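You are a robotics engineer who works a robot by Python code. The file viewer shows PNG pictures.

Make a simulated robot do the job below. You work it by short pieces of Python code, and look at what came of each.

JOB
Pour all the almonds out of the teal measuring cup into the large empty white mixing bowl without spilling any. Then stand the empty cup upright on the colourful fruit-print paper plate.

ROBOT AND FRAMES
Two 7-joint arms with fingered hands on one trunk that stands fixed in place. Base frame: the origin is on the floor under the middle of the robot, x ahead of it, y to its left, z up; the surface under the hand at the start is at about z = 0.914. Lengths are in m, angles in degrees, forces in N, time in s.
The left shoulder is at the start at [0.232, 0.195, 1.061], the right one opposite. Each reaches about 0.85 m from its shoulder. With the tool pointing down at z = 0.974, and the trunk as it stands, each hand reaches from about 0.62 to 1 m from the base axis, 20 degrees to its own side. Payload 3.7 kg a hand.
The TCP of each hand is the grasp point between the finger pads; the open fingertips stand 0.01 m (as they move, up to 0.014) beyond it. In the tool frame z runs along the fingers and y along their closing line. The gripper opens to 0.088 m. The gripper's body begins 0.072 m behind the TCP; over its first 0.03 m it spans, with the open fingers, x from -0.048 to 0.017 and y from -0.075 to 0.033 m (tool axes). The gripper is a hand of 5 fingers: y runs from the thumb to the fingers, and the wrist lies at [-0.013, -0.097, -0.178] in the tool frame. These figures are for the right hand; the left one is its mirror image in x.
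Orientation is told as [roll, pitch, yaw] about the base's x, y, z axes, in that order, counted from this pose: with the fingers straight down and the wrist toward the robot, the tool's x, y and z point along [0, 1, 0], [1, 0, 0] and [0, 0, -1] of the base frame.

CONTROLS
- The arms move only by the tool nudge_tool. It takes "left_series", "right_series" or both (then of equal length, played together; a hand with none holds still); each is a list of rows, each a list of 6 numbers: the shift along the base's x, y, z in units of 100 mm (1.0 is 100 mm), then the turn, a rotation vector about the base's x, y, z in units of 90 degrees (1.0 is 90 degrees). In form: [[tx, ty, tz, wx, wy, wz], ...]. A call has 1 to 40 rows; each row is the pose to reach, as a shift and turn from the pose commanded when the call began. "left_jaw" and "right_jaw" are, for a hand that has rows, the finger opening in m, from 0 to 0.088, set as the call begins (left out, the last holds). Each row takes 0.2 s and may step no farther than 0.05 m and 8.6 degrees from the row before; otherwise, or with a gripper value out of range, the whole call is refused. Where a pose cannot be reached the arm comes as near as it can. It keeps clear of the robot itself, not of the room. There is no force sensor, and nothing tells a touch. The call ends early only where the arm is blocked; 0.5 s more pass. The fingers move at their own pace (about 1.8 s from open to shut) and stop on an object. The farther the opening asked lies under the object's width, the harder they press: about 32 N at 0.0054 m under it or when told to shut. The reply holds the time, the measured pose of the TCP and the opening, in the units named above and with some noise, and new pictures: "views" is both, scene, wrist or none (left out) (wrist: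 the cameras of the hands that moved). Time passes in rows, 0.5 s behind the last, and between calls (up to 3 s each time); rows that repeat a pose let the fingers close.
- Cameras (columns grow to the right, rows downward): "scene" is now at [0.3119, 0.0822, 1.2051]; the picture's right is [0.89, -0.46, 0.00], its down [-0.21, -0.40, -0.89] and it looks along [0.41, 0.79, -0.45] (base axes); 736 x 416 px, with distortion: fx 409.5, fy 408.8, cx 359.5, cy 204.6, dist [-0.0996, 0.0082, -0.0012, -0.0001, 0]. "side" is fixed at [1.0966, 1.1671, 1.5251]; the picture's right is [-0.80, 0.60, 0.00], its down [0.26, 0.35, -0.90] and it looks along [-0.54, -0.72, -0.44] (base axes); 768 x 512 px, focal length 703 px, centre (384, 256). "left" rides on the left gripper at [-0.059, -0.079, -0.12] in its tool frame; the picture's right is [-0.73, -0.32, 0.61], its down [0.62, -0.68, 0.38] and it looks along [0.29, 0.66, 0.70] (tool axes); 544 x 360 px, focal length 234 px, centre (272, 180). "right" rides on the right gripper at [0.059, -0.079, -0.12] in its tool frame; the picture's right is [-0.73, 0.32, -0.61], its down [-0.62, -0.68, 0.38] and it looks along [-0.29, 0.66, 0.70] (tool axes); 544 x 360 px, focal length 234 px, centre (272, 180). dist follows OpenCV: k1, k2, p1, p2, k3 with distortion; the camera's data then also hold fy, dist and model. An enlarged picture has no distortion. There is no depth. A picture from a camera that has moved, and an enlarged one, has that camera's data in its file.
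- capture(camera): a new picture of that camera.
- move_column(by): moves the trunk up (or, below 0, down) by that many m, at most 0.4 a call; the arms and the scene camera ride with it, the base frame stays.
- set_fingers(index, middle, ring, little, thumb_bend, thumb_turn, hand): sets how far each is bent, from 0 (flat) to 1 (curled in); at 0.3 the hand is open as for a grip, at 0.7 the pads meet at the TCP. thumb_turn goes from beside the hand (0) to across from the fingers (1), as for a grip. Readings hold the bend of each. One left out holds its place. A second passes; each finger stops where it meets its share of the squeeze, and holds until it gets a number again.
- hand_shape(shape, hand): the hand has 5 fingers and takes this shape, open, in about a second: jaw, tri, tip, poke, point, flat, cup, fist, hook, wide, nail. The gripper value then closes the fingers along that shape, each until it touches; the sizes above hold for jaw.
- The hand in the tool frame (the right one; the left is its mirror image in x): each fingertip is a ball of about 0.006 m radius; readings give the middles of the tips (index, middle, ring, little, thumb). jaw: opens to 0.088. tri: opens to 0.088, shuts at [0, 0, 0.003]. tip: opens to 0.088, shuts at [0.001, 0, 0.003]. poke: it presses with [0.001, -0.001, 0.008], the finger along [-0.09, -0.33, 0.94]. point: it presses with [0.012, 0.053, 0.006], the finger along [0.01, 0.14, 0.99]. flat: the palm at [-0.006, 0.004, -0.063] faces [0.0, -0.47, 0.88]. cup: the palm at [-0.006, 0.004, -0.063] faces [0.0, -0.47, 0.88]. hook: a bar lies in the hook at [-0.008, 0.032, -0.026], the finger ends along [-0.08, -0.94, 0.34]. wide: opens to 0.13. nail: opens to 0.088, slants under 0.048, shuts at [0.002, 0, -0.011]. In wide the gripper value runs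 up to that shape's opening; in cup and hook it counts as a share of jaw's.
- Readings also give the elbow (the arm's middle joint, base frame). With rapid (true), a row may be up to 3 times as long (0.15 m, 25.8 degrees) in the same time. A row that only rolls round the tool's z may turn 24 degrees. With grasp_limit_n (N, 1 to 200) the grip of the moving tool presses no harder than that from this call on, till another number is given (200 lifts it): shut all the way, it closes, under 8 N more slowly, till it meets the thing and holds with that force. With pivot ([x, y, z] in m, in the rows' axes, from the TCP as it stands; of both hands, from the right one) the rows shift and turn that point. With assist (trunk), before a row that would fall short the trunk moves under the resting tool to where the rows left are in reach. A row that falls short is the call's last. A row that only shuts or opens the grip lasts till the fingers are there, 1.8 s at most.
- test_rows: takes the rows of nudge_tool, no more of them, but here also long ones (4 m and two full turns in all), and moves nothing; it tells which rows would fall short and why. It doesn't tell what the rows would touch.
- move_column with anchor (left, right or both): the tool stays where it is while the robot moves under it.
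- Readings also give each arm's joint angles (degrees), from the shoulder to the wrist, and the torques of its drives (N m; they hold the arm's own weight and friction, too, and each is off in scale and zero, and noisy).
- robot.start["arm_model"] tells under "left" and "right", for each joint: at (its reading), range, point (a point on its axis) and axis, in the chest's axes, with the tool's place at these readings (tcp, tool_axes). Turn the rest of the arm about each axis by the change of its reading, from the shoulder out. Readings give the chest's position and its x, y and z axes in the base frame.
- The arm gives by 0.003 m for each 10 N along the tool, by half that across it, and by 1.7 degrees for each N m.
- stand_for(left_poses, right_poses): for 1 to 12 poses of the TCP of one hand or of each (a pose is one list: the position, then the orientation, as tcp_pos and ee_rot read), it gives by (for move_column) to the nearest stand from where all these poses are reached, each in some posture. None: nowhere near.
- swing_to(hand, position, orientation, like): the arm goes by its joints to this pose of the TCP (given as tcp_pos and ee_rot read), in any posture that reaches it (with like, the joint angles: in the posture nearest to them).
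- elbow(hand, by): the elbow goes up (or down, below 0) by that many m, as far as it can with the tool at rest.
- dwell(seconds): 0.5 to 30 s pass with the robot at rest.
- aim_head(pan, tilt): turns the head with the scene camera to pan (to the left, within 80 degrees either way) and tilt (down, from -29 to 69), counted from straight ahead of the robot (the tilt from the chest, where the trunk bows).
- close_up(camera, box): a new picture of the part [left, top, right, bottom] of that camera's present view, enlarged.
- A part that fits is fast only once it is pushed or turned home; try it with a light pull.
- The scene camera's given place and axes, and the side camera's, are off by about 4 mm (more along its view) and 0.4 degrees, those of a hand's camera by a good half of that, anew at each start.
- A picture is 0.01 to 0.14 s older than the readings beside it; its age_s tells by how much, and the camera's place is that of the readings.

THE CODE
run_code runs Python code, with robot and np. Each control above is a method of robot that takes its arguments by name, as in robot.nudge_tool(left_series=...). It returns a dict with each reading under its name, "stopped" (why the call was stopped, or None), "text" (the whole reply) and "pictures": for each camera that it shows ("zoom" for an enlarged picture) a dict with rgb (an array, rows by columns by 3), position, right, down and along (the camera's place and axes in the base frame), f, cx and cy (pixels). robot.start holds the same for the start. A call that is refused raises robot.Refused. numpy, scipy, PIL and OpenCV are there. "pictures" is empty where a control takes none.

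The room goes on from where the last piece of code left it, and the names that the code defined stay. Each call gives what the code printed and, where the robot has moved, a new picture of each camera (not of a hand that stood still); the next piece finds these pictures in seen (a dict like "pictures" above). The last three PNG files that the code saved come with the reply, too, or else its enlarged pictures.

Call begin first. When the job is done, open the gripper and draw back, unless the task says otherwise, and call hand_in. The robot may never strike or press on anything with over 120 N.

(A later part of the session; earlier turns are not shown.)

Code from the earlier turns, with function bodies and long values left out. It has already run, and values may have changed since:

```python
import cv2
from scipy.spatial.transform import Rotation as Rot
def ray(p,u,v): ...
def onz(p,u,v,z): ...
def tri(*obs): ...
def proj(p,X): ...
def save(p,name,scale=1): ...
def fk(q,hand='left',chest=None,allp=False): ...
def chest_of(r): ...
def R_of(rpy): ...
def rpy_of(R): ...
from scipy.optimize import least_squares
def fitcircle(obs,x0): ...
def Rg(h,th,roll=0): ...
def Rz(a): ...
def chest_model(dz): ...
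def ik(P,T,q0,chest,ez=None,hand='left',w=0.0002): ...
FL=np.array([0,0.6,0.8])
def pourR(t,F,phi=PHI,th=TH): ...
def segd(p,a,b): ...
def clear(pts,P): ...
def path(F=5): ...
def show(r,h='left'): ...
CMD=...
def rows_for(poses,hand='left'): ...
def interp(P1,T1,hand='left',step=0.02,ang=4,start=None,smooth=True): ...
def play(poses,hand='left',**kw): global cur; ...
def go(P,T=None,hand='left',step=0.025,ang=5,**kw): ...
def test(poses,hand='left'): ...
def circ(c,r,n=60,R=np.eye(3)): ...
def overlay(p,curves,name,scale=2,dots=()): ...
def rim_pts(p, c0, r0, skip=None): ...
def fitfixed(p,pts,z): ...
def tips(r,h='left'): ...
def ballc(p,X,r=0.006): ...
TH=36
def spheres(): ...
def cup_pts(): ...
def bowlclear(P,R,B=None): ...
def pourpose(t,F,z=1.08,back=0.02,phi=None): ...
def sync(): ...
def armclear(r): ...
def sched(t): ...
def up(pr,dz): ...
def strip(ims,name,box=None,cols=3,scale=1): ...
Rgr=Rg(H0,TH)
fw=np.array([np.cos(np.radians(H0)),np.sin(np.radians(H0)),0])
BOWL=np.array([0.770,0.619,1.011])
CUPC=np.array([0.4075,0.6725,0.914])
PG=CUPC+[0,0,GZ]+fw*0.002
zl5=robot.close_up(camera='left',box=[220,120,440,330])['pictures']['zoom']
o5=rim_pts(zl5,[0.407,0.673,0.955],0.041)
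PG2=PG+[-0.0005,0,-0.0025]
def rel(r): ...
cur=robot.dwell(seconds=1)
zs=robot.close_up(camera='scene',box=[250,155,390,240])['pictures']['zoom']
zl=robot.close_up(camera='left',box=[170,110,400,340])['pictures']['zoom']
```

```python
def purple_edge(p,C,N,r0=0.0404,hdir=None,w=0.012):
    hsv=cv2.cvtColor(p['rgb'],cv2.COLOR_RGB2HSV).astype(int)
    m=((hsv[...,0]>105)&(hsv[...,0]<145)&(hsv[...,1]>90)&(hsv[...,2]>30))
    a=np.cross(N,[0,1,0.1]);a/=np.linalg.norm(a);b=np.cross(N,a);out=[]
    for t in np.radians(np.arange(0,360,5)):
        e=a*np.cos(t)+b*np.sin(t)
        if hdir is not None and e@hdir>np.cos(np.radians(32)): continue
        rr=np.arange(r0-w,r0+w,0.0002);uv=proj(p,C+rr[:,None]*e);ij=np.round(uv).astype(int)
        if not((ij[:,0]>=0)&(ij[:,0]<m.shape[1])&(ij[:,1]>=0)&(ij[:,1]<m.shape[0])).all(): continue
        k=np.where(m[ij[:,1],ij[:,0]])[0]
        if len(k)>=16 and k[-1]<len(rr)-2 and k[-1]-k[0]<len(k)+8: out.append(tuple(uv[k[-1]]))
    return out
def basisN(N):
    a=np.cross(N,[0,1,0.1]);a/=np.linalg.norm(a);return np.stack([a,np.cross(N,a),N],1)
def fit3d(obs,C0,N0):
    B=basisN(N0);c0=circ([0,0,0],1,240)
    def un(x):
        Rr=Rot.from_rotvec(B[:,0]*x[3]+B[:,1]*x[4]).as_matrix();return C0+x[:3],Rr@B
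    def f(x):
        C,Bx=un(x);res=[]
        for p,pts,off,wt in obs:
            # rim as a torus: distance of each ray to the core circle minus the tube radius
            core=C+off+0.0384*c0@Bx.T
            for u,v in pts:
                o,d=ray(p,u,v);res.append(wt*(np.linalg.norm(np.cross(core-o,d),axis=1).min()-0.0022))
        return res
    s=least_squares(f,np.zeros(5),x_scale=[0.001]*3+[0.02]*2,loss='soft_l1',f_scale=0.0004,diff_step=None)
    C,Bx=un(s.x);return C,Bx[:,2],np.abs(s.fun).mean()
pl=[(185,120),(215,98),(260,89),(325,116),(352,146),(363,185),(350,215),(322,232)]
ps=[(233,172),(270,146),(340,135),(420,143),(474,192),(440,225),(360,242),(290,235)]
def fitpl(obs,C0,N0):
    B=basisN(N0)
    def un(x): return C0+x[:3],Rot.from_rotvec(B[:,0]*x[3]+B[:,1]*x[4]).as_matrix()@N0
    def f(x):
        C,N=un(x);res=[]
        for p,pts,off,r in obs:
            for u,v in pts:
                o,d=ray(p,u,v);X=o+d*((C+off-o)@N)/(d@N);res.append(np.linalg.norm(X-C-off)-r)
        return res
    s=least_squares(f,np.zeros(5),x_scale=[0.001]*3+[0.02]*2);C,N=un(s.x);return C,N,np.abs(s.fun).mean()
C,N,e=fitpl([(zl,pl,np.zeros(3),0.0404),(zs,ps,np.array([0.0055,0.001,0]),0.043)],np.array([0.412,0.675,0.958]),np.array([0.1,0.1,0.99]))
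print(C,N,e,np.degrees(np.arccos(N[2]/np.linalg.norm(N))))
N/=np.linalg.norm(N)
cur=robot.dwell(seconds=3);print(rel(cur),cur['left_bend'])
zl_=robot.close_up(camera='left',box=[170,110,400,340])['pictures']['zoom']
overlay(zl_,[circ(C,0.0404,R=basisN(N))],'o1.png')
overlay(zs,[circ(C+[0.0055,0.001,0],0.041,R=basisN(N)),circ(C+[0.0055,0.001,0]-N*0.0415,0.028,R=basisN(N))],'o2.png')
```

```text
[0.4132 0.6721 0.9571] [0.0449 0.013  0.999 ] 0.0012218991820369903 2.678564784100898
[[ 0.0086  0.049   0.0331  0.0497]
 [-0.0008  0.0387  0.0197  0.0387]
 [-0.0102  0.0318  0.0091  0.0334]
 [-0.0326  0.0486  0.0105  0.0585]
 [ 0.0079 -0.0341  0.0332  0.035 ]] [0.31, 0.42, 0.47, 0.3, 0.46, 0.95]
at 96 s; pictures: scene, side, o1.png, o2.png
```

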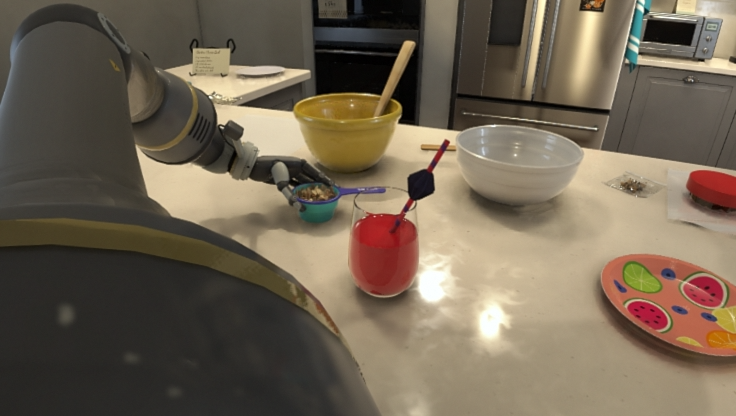

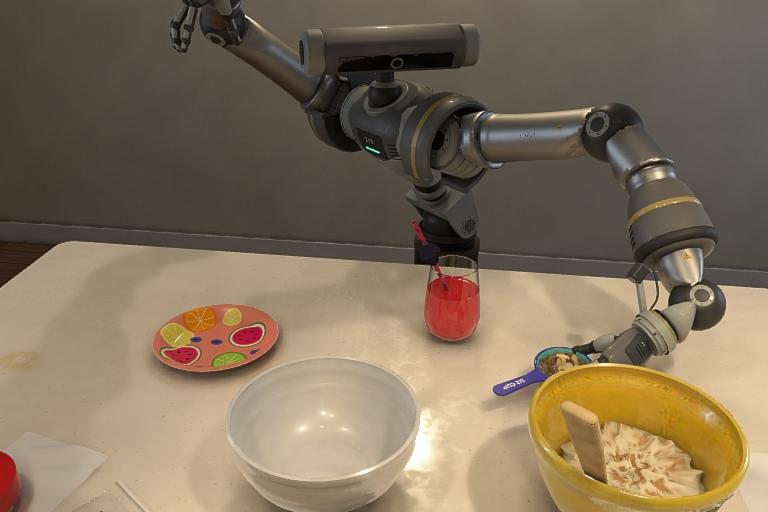

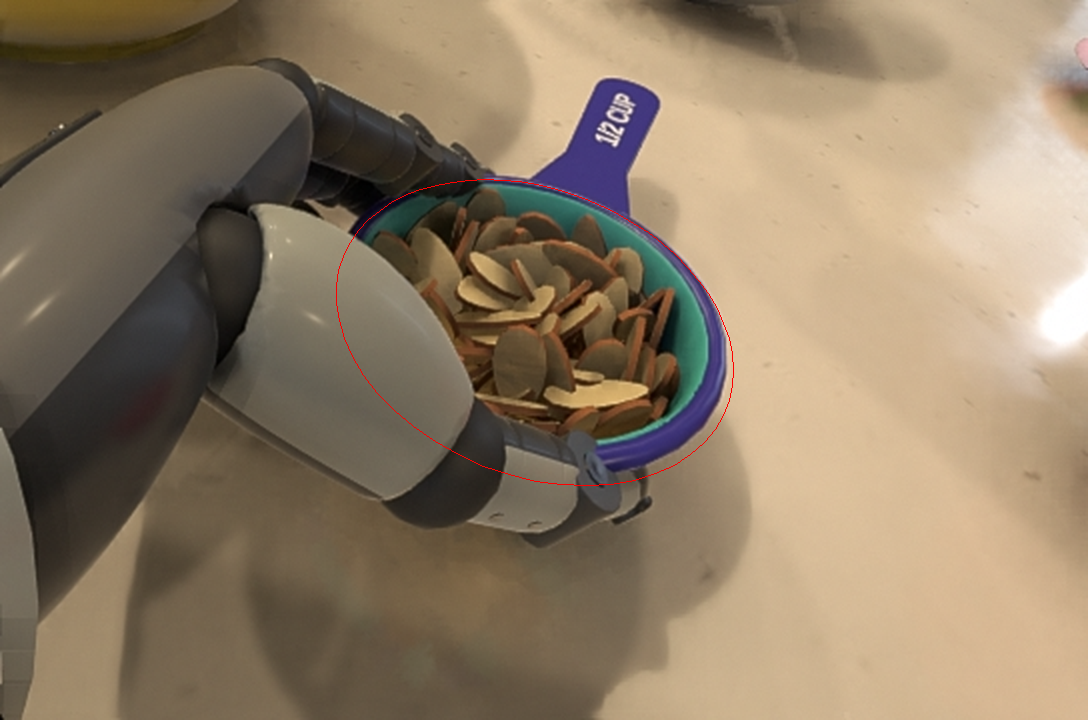

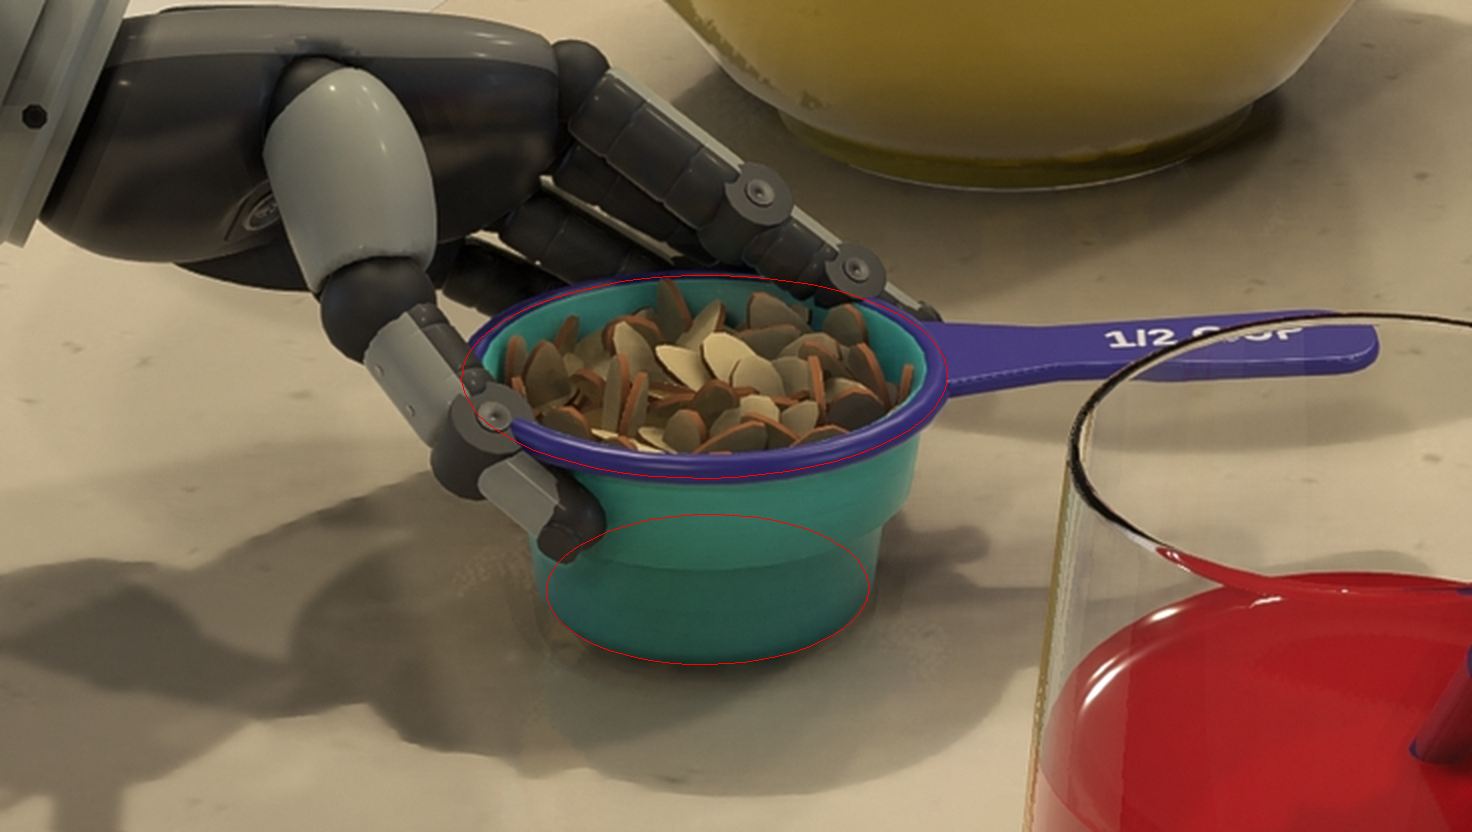

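```python
ref=zl_
go(CMD['left'][0]+[0,0,0.015],step=0.004)
cur=robot.dwell(seconds=1)
zl=robot.close_up(camera='left',box=[170,110,400,340])['pictures']['zoom']
zs=robot.close_up(camera='scene',box=[250,150,390,235])['pictures']['zoom']
def pmask(p):
    hsv=cv2.cvtColor(p['rgb'],cv2.COLOR_RGB2HSV).astype(int)
    return ((hsv[...,0]>105)&(hsv[...,0]<145)&(hsv[...,1]>90)&(hsv[...,2]>30))
def slip(a,b,name='slip.png'):
    ma,mb=pmask(a),pmask(b);im=b['rgb'].copy();im[ma&~mb]=[255,0,0];im[mb&~ma]=[0,255,0];save(im,name);print('overlap',(ma&mb).sum()/max(1,(ma|mb).sum()))
slip(ref,zl);save(zs,'zs.png');print(cur['left_bend'])
```

```text
t 100.4 stopped None tcp [0.4093, 0.6717, 0.9583] [-54.2, -0.1, 29.9] open 0.0677 q [52.9, 114.8, -85.0, 68.0, 35.5, 67.8, 125.9] elbow [0.1534, 0.5113, 1.2166] chest [0.1789, -0.0002, 1.1208]
   bend [0.31, 0.42, 0.47, 0.3, 0.46, 0.95] tq [-0.13, 18.56, 3.66, -3.98, 0.74, 0.62, 0.01]
   err [0.0013 0.0009 0.0003] [-0.1 -0.2 -0.1]
overlap 0.9340131973605279
[0.31, 0.42, 0.47, 0.3, 0.46, 0.95]
at 102 s; pictures: scene, left, side, slip.png, zs.png
```

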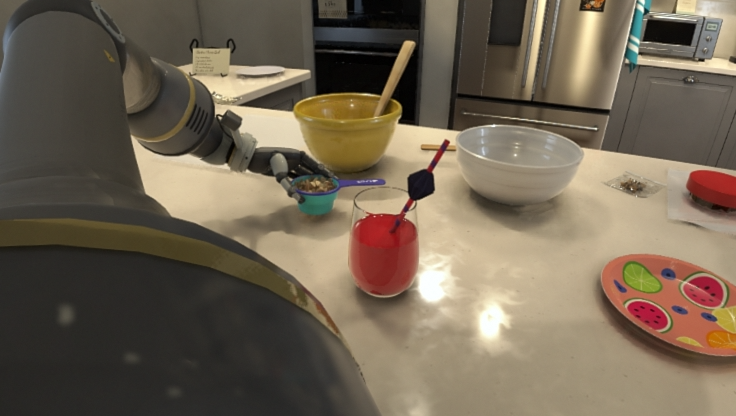

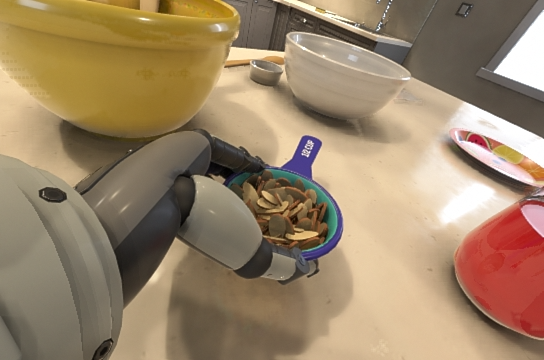

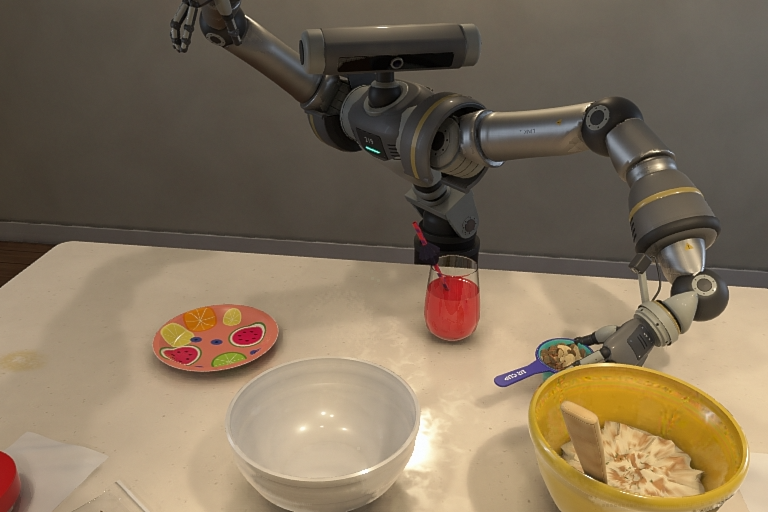

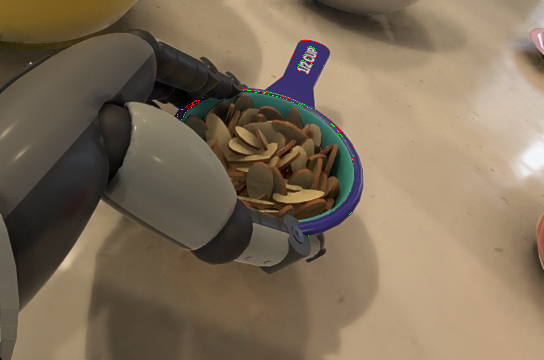

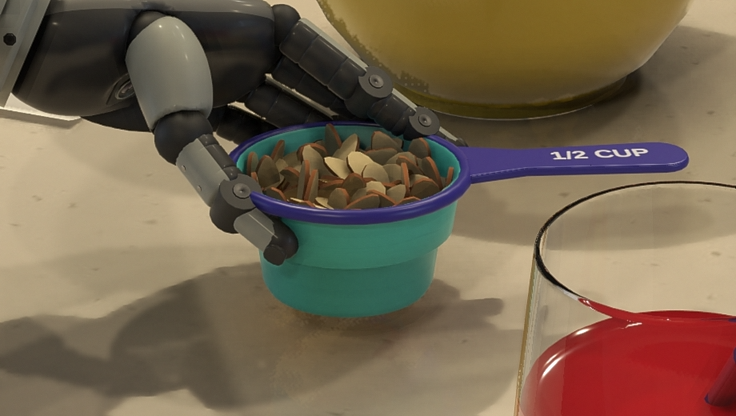

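```python
go([0.41,0.67,1.09],step=0.015)
go([0.50,0.655,1.09],Rg(-57,TH),step=0.015)
cur=robot.dwell(seconds=0.6)
def zoom_at(cam,X,half,aspect):
    p=robot.capture(camera=cam)['pictures'][cam];u,v=proj(p,X)[0];H,W=p['rgb'].shape[:2];hv=half*H/W
    u=np.clip(u,half,W-half);v=np.clip(v,hv,H-hv)
    return robot.close_up(camera=cam,box=[int(u-half),int(v-hv),int(u+half),int(v+hv)])['pictures']['zoom']
Pc=np.array(cur['left_tcp_pos']);Rc=R_of(cur['left_ee_rot'])
zS=zoom_at('side',Pc+[0.03,0,0],75,1);zC=zoom_at('scene',Pc+[0.03,0,0],70,1)
zl=robot.close_up(camera='left',box=[170,110,400,340])['pictures']['zoom']
slip(ref,zl);save(zS,'a.png');save(zC,'b.png')
```

```text
t 108.8 stopped None tcp [0.4098, 0.671, 1.0889] [-54.2, -0.1, 29.9] open 0.0677 q [47.6, 126.8, -75.5, 67.3, 33.7, 74.1, 138.7] elbow [0.1516, 0.479, 1.2811] chest [0.1789, -0.0002, 1.1208]
   bend [0.31, 0.42, 0.47, 0.3, 0.46, 0.95] tq [0.14, 18.22, 3.86, -5.05, 0.82, 0.39, -0.01]
   err [-0.0002  0.001  -0.0011] [-0.1 -0.2 -0.1]
t 111.5 stopped None tcp [0.5013, 0.6558, 1.0914] [-54.2, -0.2, 32.8] open 0.0676 q [38.3, 125.6, -60.6, 70.2, 34.9, 61.8, 143.5] elbow [0.1832, 0.4793, 1.2842] chest [0.1787, -0.0002, 1.1209]
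   bend [0.31, 0.42, 0.47, 0.3, 0.46, 0.95] tq [2.42, 18.02, 4.54, -5.05, 0.75, 0.18, 0.01]
   err [0.0013 0.0008 0.0014] [-0.1 -0.3 -0.2]
overlap 0.9048991354466859
at 114 s; pictures: scene, left, side, slip.png, a.png, b.png
```

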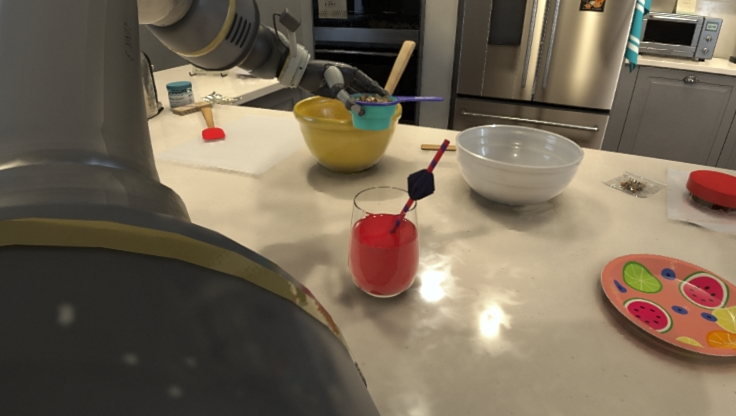

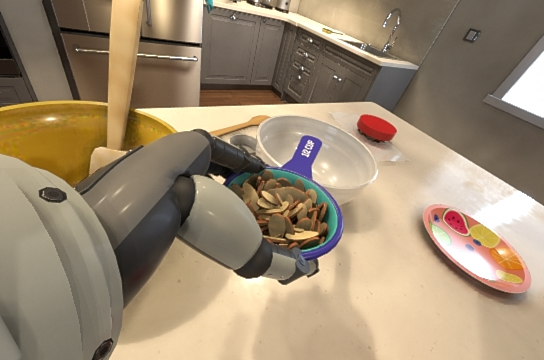

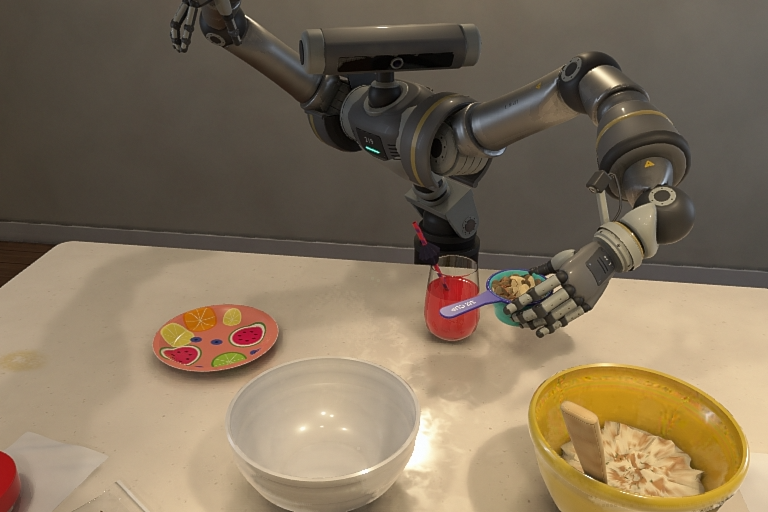

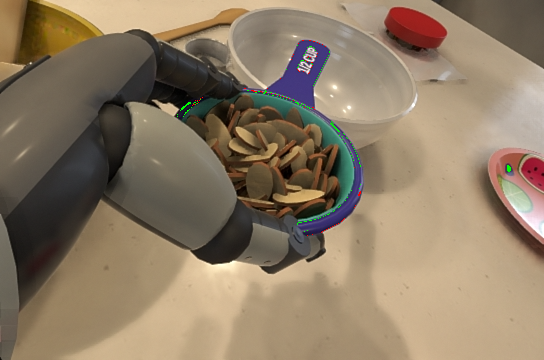

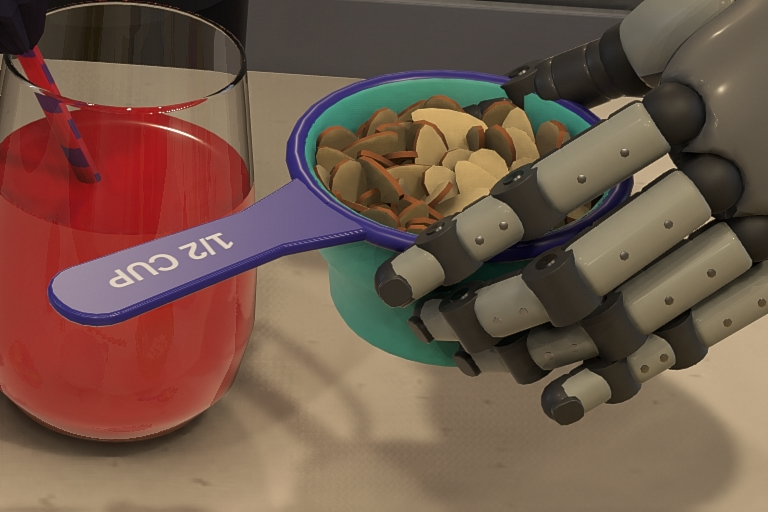

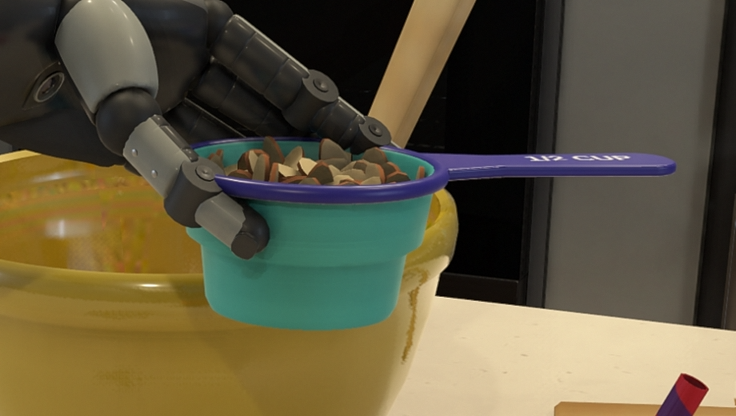

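```python
oS=[(286,155),(305,112),(350,85),(420,70),(490,74),(570,101),(633,190),(400,250),(365,241)]
oC=[(200,144),(240,138),(290,137),(410,151),(440,161),(448,174),(425,194),(380,202),(330,204),(270,201),(225,193)]
oL=[(184,111),(200,98),(262,89),(325,116),(352,146),(363,185),(352,213),(322,232)]
TT=np.linspace(0,2*np.pi,720)
def fitall(obs,C0,prior):
    def un(x): return C0+x[:3]*0.01,Rot.from_rotvec([x[3]*0.1,x[4]*0.1,0]).as_matrix()
    def f(x):
        C,B=un(x);res=[]
        for i,(p,pts) in enumerate(obs):
            off=(x[5+2*i]*p['right']+x[6+2*i]*p['down'])*0.01
            for u,v in pts:
                o,d=ray(p,u,v)
                g=lambda t:np.linalg.norm(np.cross(C+off+0.0388*np.stack([np.cos(t),np.sin(t),0*t],-1)@B.T-o,d),axis=-1)
                t=TT[np.argmin(g(TT))];tt=t+np.linspace(-0.01,0.01,41)
                res.append((g(tt).min()-0.0021)/0.0003)
            res+=[x[5+2*i]*0.01/prior[i],x[6+2*i]*0.01/prior[i]]
        return res
    s=least_squares(f,np.zeros(5+2*len(obs))+0.01,diff_step=None,jac='3-point');C,B=un(s.x);return C,B[:,2],s
best=None
for dz in (0.012,0.016):
  for ax in ([0,0],):
    pass
# start from a plain planar fit with free offsets, then report
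def fitpl2(obs,C0,prior,rad):
    def un(x): return C0+x[:3]*0.01,Rot.from_rotvec([x[3]*0.1,x[4]*0.1,0]).as_matrix()
    def f(x):
        C,B=un(x);res=[]
        for i,(p,pts) in enumerate(obs):
            off=(x[5+2*i]*p['right']+x[6+2*i]*p['down'])*0.01
            core=C+off+0.0386*np.stack([np.cos(TT),np.sin(TT),0*TT],-1)@B.T
            uv=proj(p,core).astype(np.float32);dep=(C-p['position'])@p['along']
            for u,v in pts:
                k=np.argmin(np.hypot(uv[:,0]-u,uv[:,1]-v));dk=(core[k]-p['position'])@p['along']
                sd=-cv2.pointPolygonTest(uv,(float(u),float(v)),True)*dk/p['f']
                res.append((sd-0.0021)/0.0003)
            res+=[x[5+2*i]*0.01/prior[i],x[6+2*i]*0.01/prior[i]]
        return np.array(res)
    def J(x):
        f0=f(x);return np.stack([(f(x+np.eye(len(x))[k]*0.01)-f0)/0.01 for k in range(len(x))],1)
    s=least_squares(f,np.zeros(5+2*len(obs)),jac=J);C,B=un(s.x);return C,B[:,2],s
C,N,s=fitpl2([(zl,oL),(zC,oC),(zS,oS)],Pc+[0.004,0,0.014],[0.001,0.006,0.008],0)
print(C-Pc,N,np.degrees(np.arccos(N[2])),s.x.round(2),s.fun.round(1))
Ct=Rc.T@(C-Pc);Nt=Rc.T@N;print('tool frame',Ct,Nt)
overlay(zl,[circ(C,0.0406,R=basisN(N))],'o1.png')
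off=(s.x[7]*zC['right']+s.x[8]*zC['down'])*0.01
overlay(zC,[circ(C+off,0.0406,R=basisN(N)),circ(C+off-N*0.0415,0.028,R=basisN(N))],'o2.png')
o,d=ray(zl,315,42);Hend=o+d*((C+N*0.001-o)@N)/(d@N);Ht=Rc.T@(Hend-C);print('handle',Hend-C,np.linalg.norm(Hend-C))
```

```text
[0.0079 0.0024 0.011 ] [0.0548 0.0277 0.9981] 3.5218065376312753 [ 0.39  0.24 -0.3  -0.28  0.55  0.03  0.17  0.31 -0.46 -0.1  -0.87] [-1.3  0.2  1.9 -0.1 -1.6 -0.3  0.9  0.3  0.3  1.7  0.6  0.7  0.4  0.1  1.6 -0.1 -0.8  0.2  0.9  1.7  0.9  0.5 -0.8  1.   1.1  1.   2.   1.5 -0.2
  3.7  1.3  3.  -0.1 -1.1]
tool frame [-0.0103  0.008  -0.0046] [-0.8121  0.0646 -0.5799]
handle [ 0.1101 -0.0114 -0.0047] 0.11081525011830458
at 114 s; pictures: o1.png, o2.png
```

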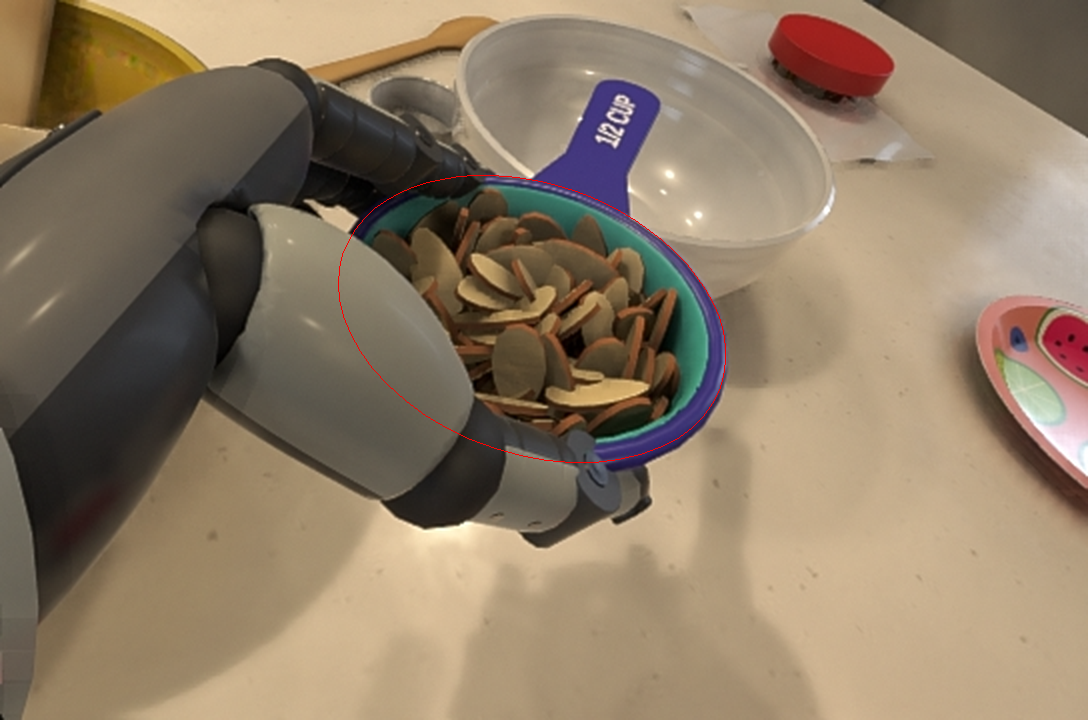

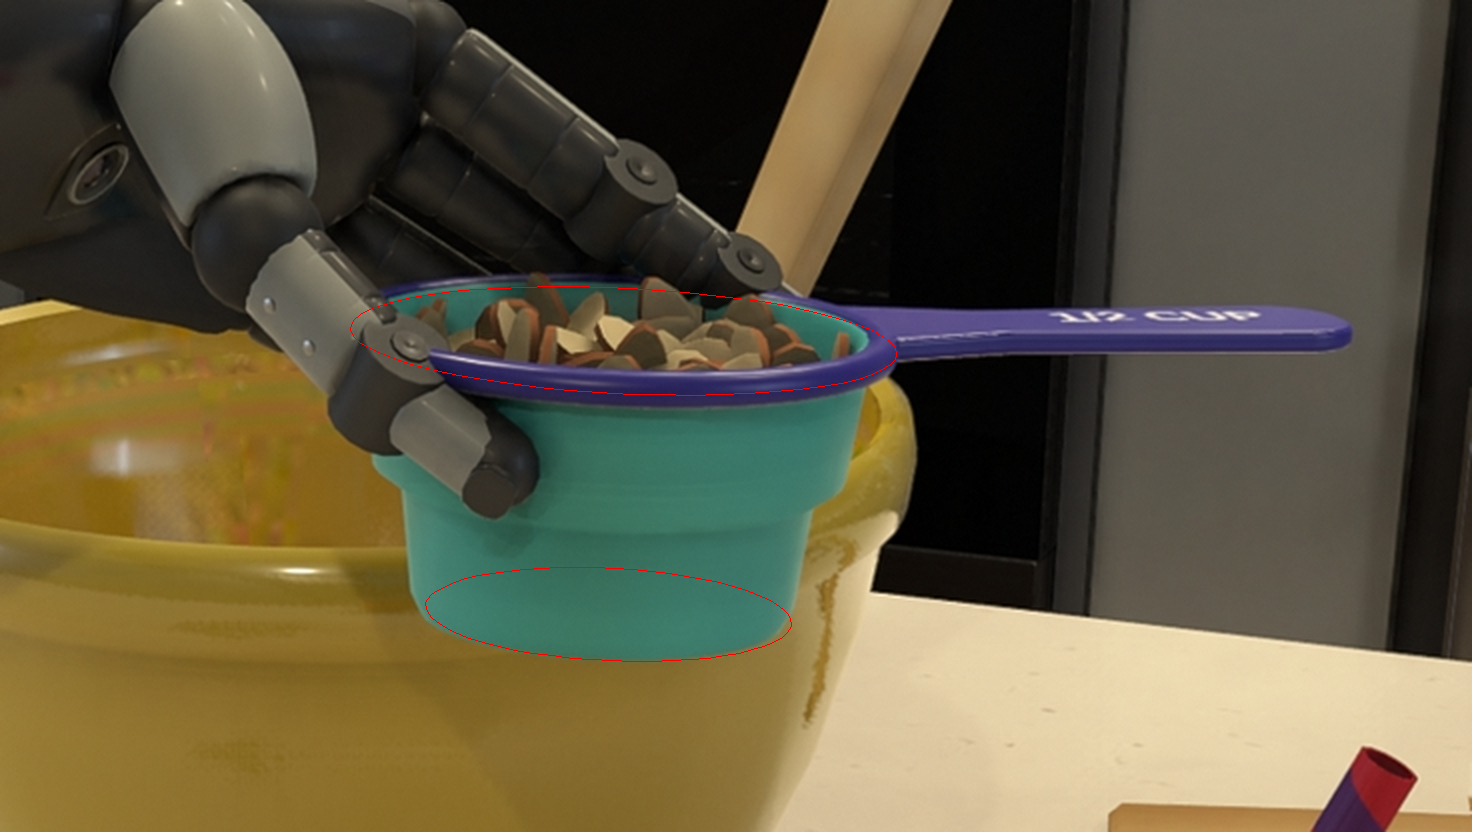

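```python
Nt/=np.linalg.norm(Nt)
n0=Rg(0,TH)@Nt;axc=np.cross(n0,[0,0,1]);RB=Rot.from_rotvec(axc/np.linalg.norm(axc)*np.arccos(n0[2])).as_matrix()@Rg(0,TH)  # tool axes with the cup upright
hu=Ht-Nt*(Ht@Nt);hu/=np.linalg.norm(hu);hv=np.cross(Nt,hu);BC=np.stack([hu,hv,Nt],1)
CP=[(X,0.002,'rim') for X in circ(Ct,0.04,24,BC)]+[(X,0.001,'base') for X in circ(Ct-Nt*0.0415,0.028,16,BC)]+[(Ct+hu*s+hv*w,0.002,'handle') for s in np.arange(0.045,0.116,0.01) for w in(-0.011,0.011)]
SP=spheres();ALL=SP+CP
print('handle az',np.degrees(np.arctan2(*(RB@hu)[[1,0]])))
def pour2(t,F,phi,zc,back,side=0.0):
    d=np.array([np.cos(np.radians(phi)),np.sin(np.radians(phi)),0])
    Rt=Rot.from_rotvec(np.cross([0,0,1],d)*np.radians(t)).as_matrix();R=Rt@RB;f=R@FL
    Z=Rz(F-np.degrees(np.arctan2(f[1],f[0])));R=Z@R;dw=Z@d
    lip=R@Ct+Z@Rt@(d*0.04);P=BOWL-back*dw-lip+side*np.cross([0,0,1],dw);P[2]=zc
    return P,R,P+lip,dw
def sched(t,full=False):
    F=np.interp(t,[0,50,100,145],[0,13,3,-8]);phi=np.interp(t,[0,105,145],[-25,-25,-12]);z=np.interp(t,[0,40,70,105,145],[1.072,1.071,1.076,1.085,1.088])
    r=pour2(t,F,phi,z,np.interp(t,[0,60,100,145],[0.028,0.024,0.016,0.008]))
    return r if full else r[:2]
cur=robot.move_column(by=-0.02,anchor='left');cur=robot.dwell(seconds=0.8);show(cur);sync()
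ch=chest_of(cur);q=[-20,128,-10,39,43,44,165]
for t in list(range(0,136,15))+[145]:
    P,R,L,dw=sched(t,True);q,e,er,pts=ik(P,R,q,ch,ez=1.24)
    print(t,P.round(3),'lip',L.round(3),dw.round(2),q.round(0),'%.3f %.1f'%(e,er),'clr %.3f'%clear(pts,P),bowlclear(P,R))
test(interp(*sched(0),step=0.05,smooth=False)+[sched(t) for t in range(5,146,7)])
```

```text
handle az 51.23309820775258
t 119.3 stopped None tcp [0.501, 0.6561, 1.0912] [-54.1, -0.2, 32.9] open 0.0676 q [43.5, 128.2, -63.0, 70.4, 35.4, 64.4, 144.2] elbow [0.1933, 0.4723, 1.2761] chest [0.1948, 0.0002, 1.0998]
   bend [0.31, 0.42, 0.47, 0.3, 0.46, 0.95] tq [2.14, 17.95, 4.21, -5.02, 0.8, 0.25, -0.01]
0 [0.739 0.679 1.072] lip [0.76  0.645 1.084] [ 0.36 -0.93  0.  ] [-16. 129. -27.  38.  62.  51. 156.] 0.000 0.2 clr 0.141 [(0.029, 'base'), (0.035, 'tip'), (0.043, 'fing')]
15 [0.743 0.681 1.072] lip [0.762 0.645 1.073] [ 0.3  -0.95  0.  ] [-16. 133. -31.  37.  60.  50. 148.] 0.000 0.2 clr 0.135 [(0.034, 'base'), (0.04, 'tip'), (0.057, 'handle')]
30 [0.749 0.681 1.071] lip [0.764 0.644 1.062] [ 0.21 -0.98  0.  ] [-16. 135. -32.  38.  56.  47. 138.] 0.000 0.1 clr 0.133 [(0.037, 'base'), (0.047, 'handle'), (0.047, 'tip')]
45 [0.755 0.678 1.072] lip [0.767 0.644 1.052] [ 0.12 -0.99  0.  ] [-14. 138. -31.  42.  54.  41. 123.] 0.000 0.0 clr 0.140 [(0.038, 'handle'), (0.04, 'base'), (0.056, 'tip')]
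60 [0.765 0.673 1.074] lip [0.771 0.643 1.046] [-0.05 -1.    0.  ] [-12. 138. -27.  45.  52.  37. 104.] 0.000 0.0 clr 0.145 [(0.032, 'handle'), (0.044, 'base'), (0.06, 'tip')]
75 [0.772 0.662 1.077] lip [0.775 0.639 1.043] [-0.23 -0.97  0.  ] [ -6. 133. -15.  51.  42.  30.  83.] 0.000 0.0 clr 0.159 [(0.029, 'handle'), (0.051, 'base'), (0.065, 'tip')]
90 [0.774 0.649 1.081] lip [0.777 0.636 1.042] [-0.37 -0.93  0.  ] [  1. 127.  -7.  60.  41.  23.  57.] 0.000 0.0 clr 0.164 [(0.028, 'handle'), (0.061, 'base'), (0.07, 'tip')]
105 [0.771 0.637 1.085] lip [0.777 0.632 1.044] [-0.48 -0.88  0.  ] [  6. 123.  -8.  68.  60.  23.  19.] 0.000 0.0 clr 0.160 [(0.03, 'handle'), (0.057, 'cam'), (0.075, 'base')]
120 [0.766 0.626 1.086] lip [0.777 0.629 1.046] [-0.6 -0.8  0. ] [  9. 123. -12.  73.  74.  29. -10.] 0.000 0.0 clr 0.156 [(0.024, 'handle'), (0.047, 'cam'), (0.069, 'stalk')]
135 [0.757 0.617 1.087] lip [0.777 0.626 1.051] [-0.7  -0.71  0.  ] [ 10. 123. -17.  77.  85.  39. -35.] 0.000 0.0 clr 0.146 [(0.024, 'handle'), (0.04, 'cam'), (0.057, 'stalk')]
145 [0.751 0.613 1.088] lip [0.776 0.624 1.055] [-0.76 -0.65  0.  ] [  8. 124. -21.  78.  91.  49. -49.] 0.000 0.0 clr 0.135 [(0.028, 'handle'), (0.036, 'cam'), (0.045, 'palm')]
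every row is in reach
left fingertips at the last pose, as now bent (base frame): [[0.777, 0.571, 1.086], [0.771, 0.583, 1.101], [0.766, 0.587, 1.114], [0.758, 0.564, 1.127], [0.737, 0.643, 1.08]]
at 120 s; pictures: scene, right, side
```

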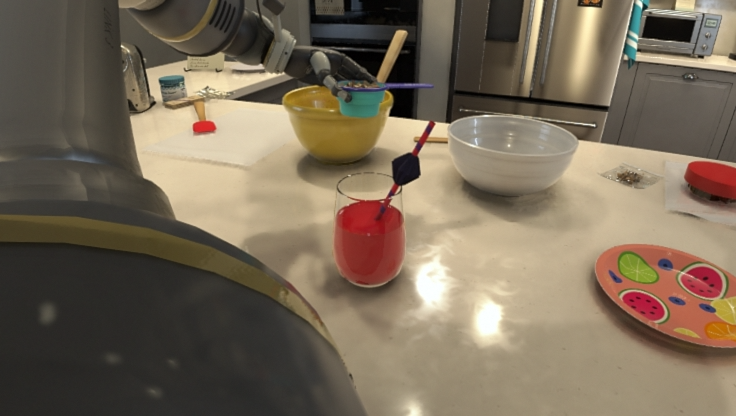

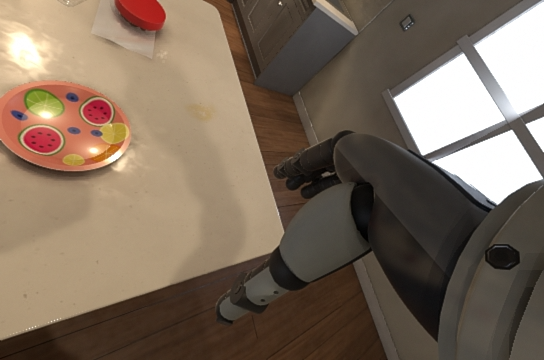

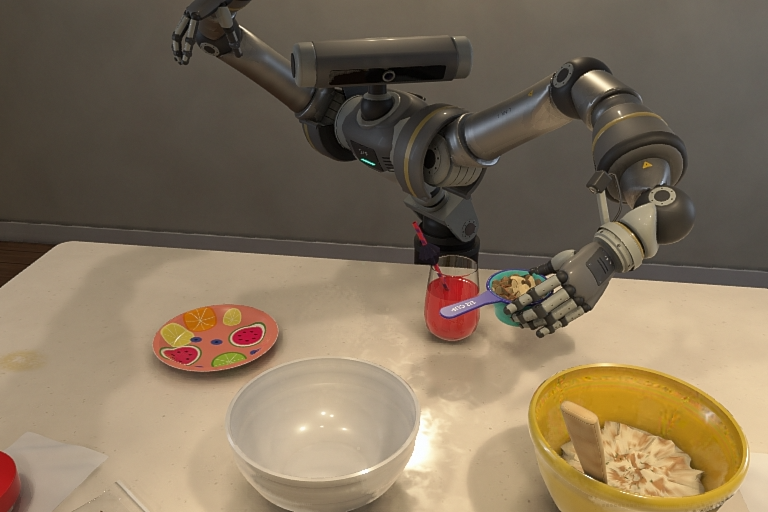

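```python
P,R=sched(0)
go(P+[0,0,0.012],R,step=0.015);go(P,R,step=0.008);print(armclear(cur))
cur=robot.aim_head(pan=50,tilt=20)
def views(tag=''):
    a=robot.close_up(camera='side',box=[200,300,500,500])['pictures']['zoom']
    b=robot.close_up(camera='scene',box=[260,120,490,250])['pictures']['zoom']
    return a,b
a,b=views()
overlay(a,[circ([0.770,0.6131,1.0165],0.1096)],'o1.png',scale=1);save(b,'b.png')
```

```text
t 129.0 stopped None tcp [0.7388, 0.6787, 1.0835] [-54.5, -3.6, 46.0] open 0.0674 q [-12.2, 125.1, -14.3, 37.3, 42.8, 48.1, 162.5] elbow [0.3624, 0.4706, 1.2] chest [0.1949, 0.0003, 1.0998]
   bend [0.31, 0.42, 0.47, 0.3, 0.46, 0.95] tq [12.59, 12.89, 2.36, -6.12, 0.68, -0.04, 0.0]
   err [-0.0002 -0.0001 -0.0005] [-0.1  0.1  0. ]
t 130.3 stopped None tcp [0.7373, 0.6774, 1.0727] [-54.5, -3.6, 46.0] open 0.0674 q [-12.8, 124.3, -13.4, 38.2, 43.1, 47.3, 160.9] elbow [0.3605, 0.4756, 1.1961] chest [0.1946, 0.0001, 1.0999]
   bend [0.31, 0.42, 0.47, 0.3, 0.46, 0.95] tq [11.61, 12.9, 2.79, -6.37, 0.74, -0.09, -0.01]
   err [-0.0017 -0.0014  0.0007] [-0.1  0.1  0. ]
0.152
at 132 s; pictures: scene, left, side, o1.png, b.png
```

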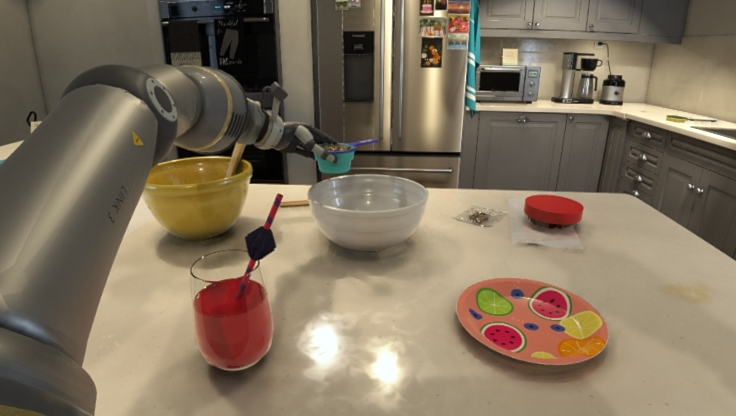

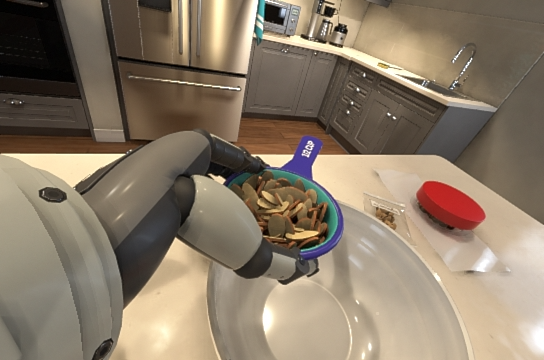

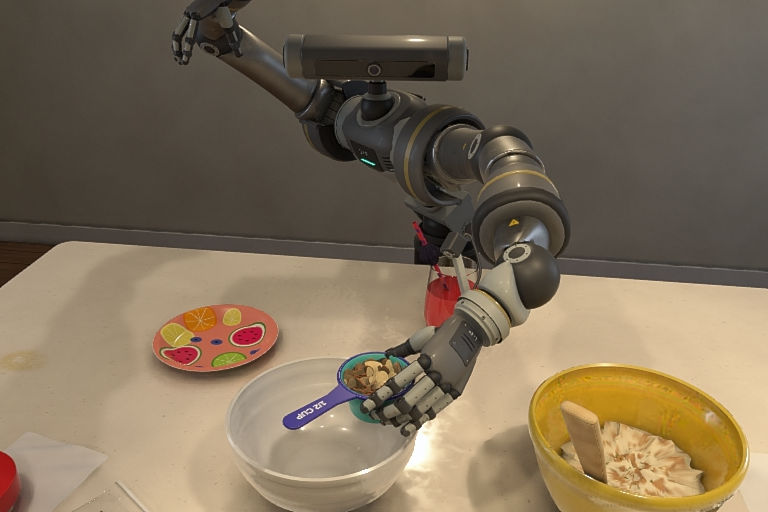

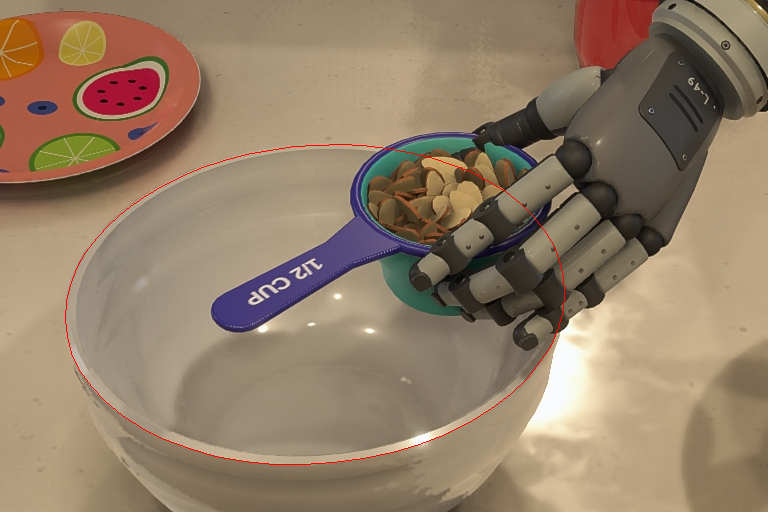

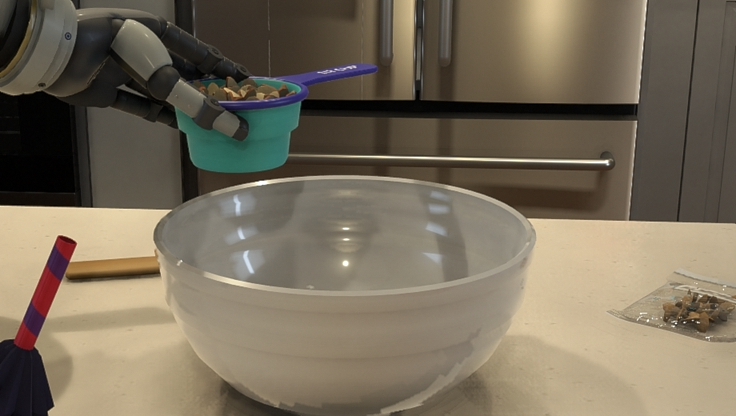

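```python
tcur=0
def tilt(t1,dt=2.5):
    global tcur
    n=int(np.ceil(abs(t1-tcur)/dt));play([sched(t) for t in np.linspace(tcur,t1,n+1)[1:]]);tcur=t1
    print('tilt',t1,'straw',armclear(cur),bowlclear(np.array(cur['left_tcp_pos']),R_of(cur['left_ee_rot'])))
tilt(45)
a,b=views()
overlay(a,[circ([0.770,0.6131,1.0165],0.1096)],'o1.png',scale=1);save(b,'b.png')
```

```text
t 139.8 stopped None tcp [0.7549, 0.6783, 1.0721] [-11.7, -20.1, 22.8] open 0.0672 q [-10.1, 132.4, -16.7, 42.4, 30.2, 36.0, 131.9] elbow [0.3804, 0.4468, 1.2285] chest [0.1946, 0.0001, 1.0999]
   bend [0.31, 0.42, 0.48, 0.3, 0.46, 0.95] tq [13.24, 12.16, 2.16, -6.29, 0.42, -0.38, -0.03]
   err [-0.0004 -0.      0.0003] [-0.2 -0.1  0.2]
tilt 45 straw 0.151 [(0.039, 'handle'), (0.04, 'base'), (0.056, 'tip')]
at 141 s; pictures: scene, left, side, o1.png, b.png
```

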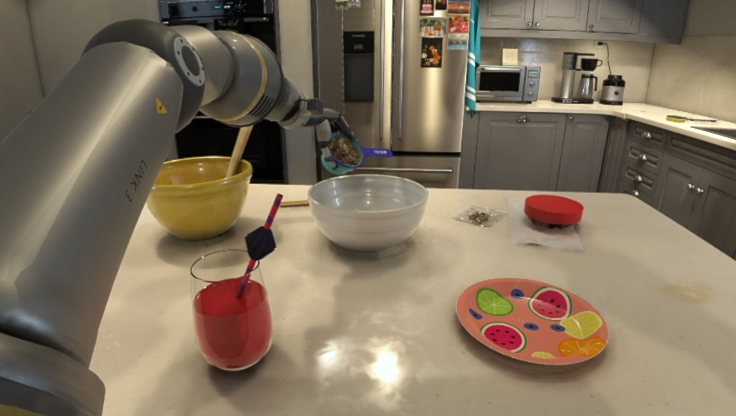

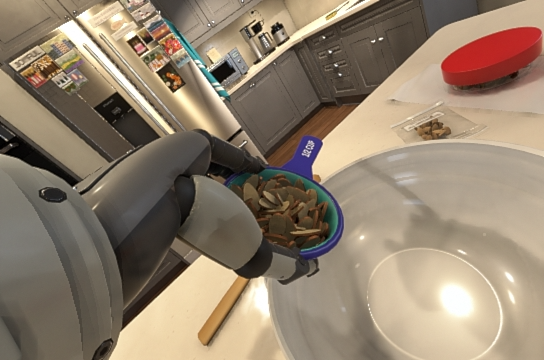

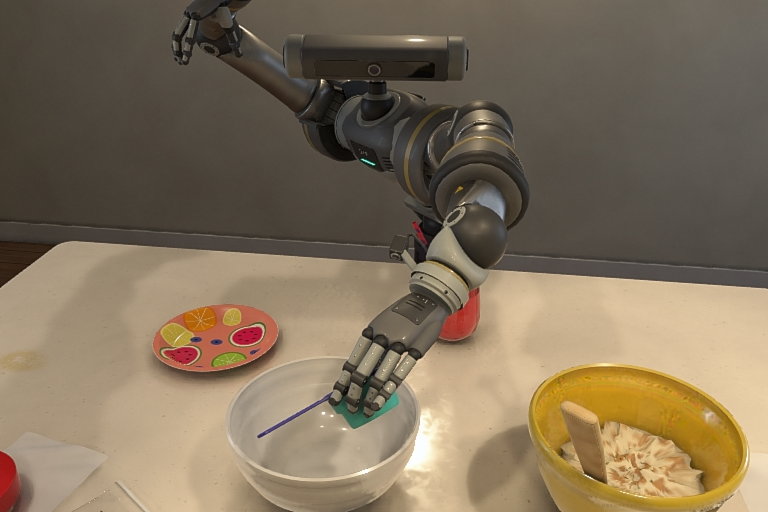

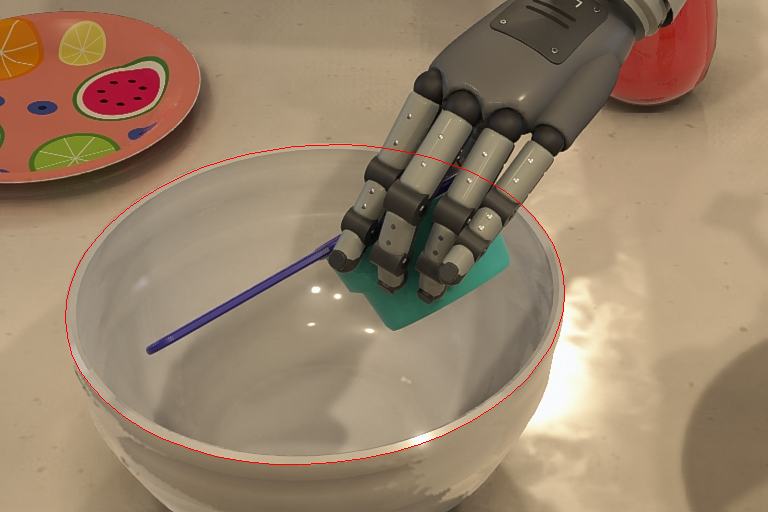

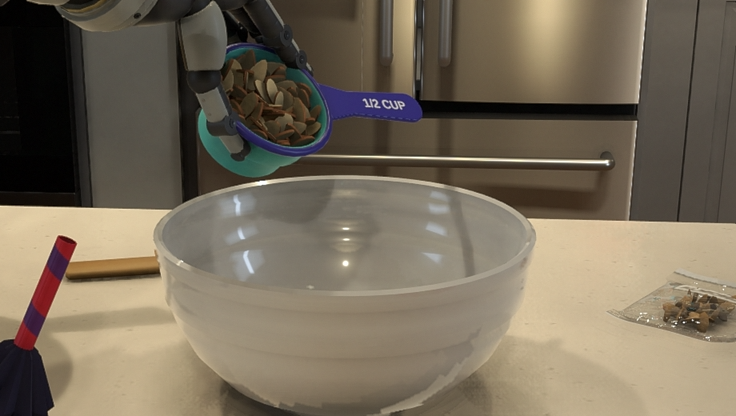

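```python
def sched(t,full=False):
    F=np.interp(t,[0,50,100,145],[0,13,3,-8]);phi=np.interp(t,[0,105,145],[-25,-25,-12]);z=np.interp(t,[0,45,60,75,105,145],[1.072,1.072,1.066,1.069,1.078,1.088])
    r=pour2(t,F,phi,z,np.interp(t,[0,45,60,100,145],[0.028,0.025,0.021,0.014,0.008]))
    return r if full else r[:2]
tilt(75,dt=1.5)
a,b=views()
overlay(a,[circ([0.770,0.6131,1.0165],0.1096)],'o1.png',scale=1);save(b,'b.png')
```

```text
t 148.4 stopped None tcp [0.7714, 0.6588, 1.0681] [20.5, -25.4, -10.1] open 0.0672 q [-3.8, 126.7, -3.4, 53.5, 21.0, 24.9, 92.6] elbow [0.3562, 0.4658, 1.2286] chest [0.1947, 0.0001, 1.0998]
   bend [0.31, 0.42, 0.48, 0.3, 0.46, 0.95] tq [12.72, 12.98, 4.33, -5.51, 0.38, -0.23, 0.01]
   err [-0.0003 -0.0005 -0.0009] [-0.2 -0.3 -0. ]
tilt 75 straw 0.162 [(0.02, 'handle'), (0.048, 'base'), (0.061, 'tip')]
at 149 s; pictures: scene, left, side, o1.png, b.png
```

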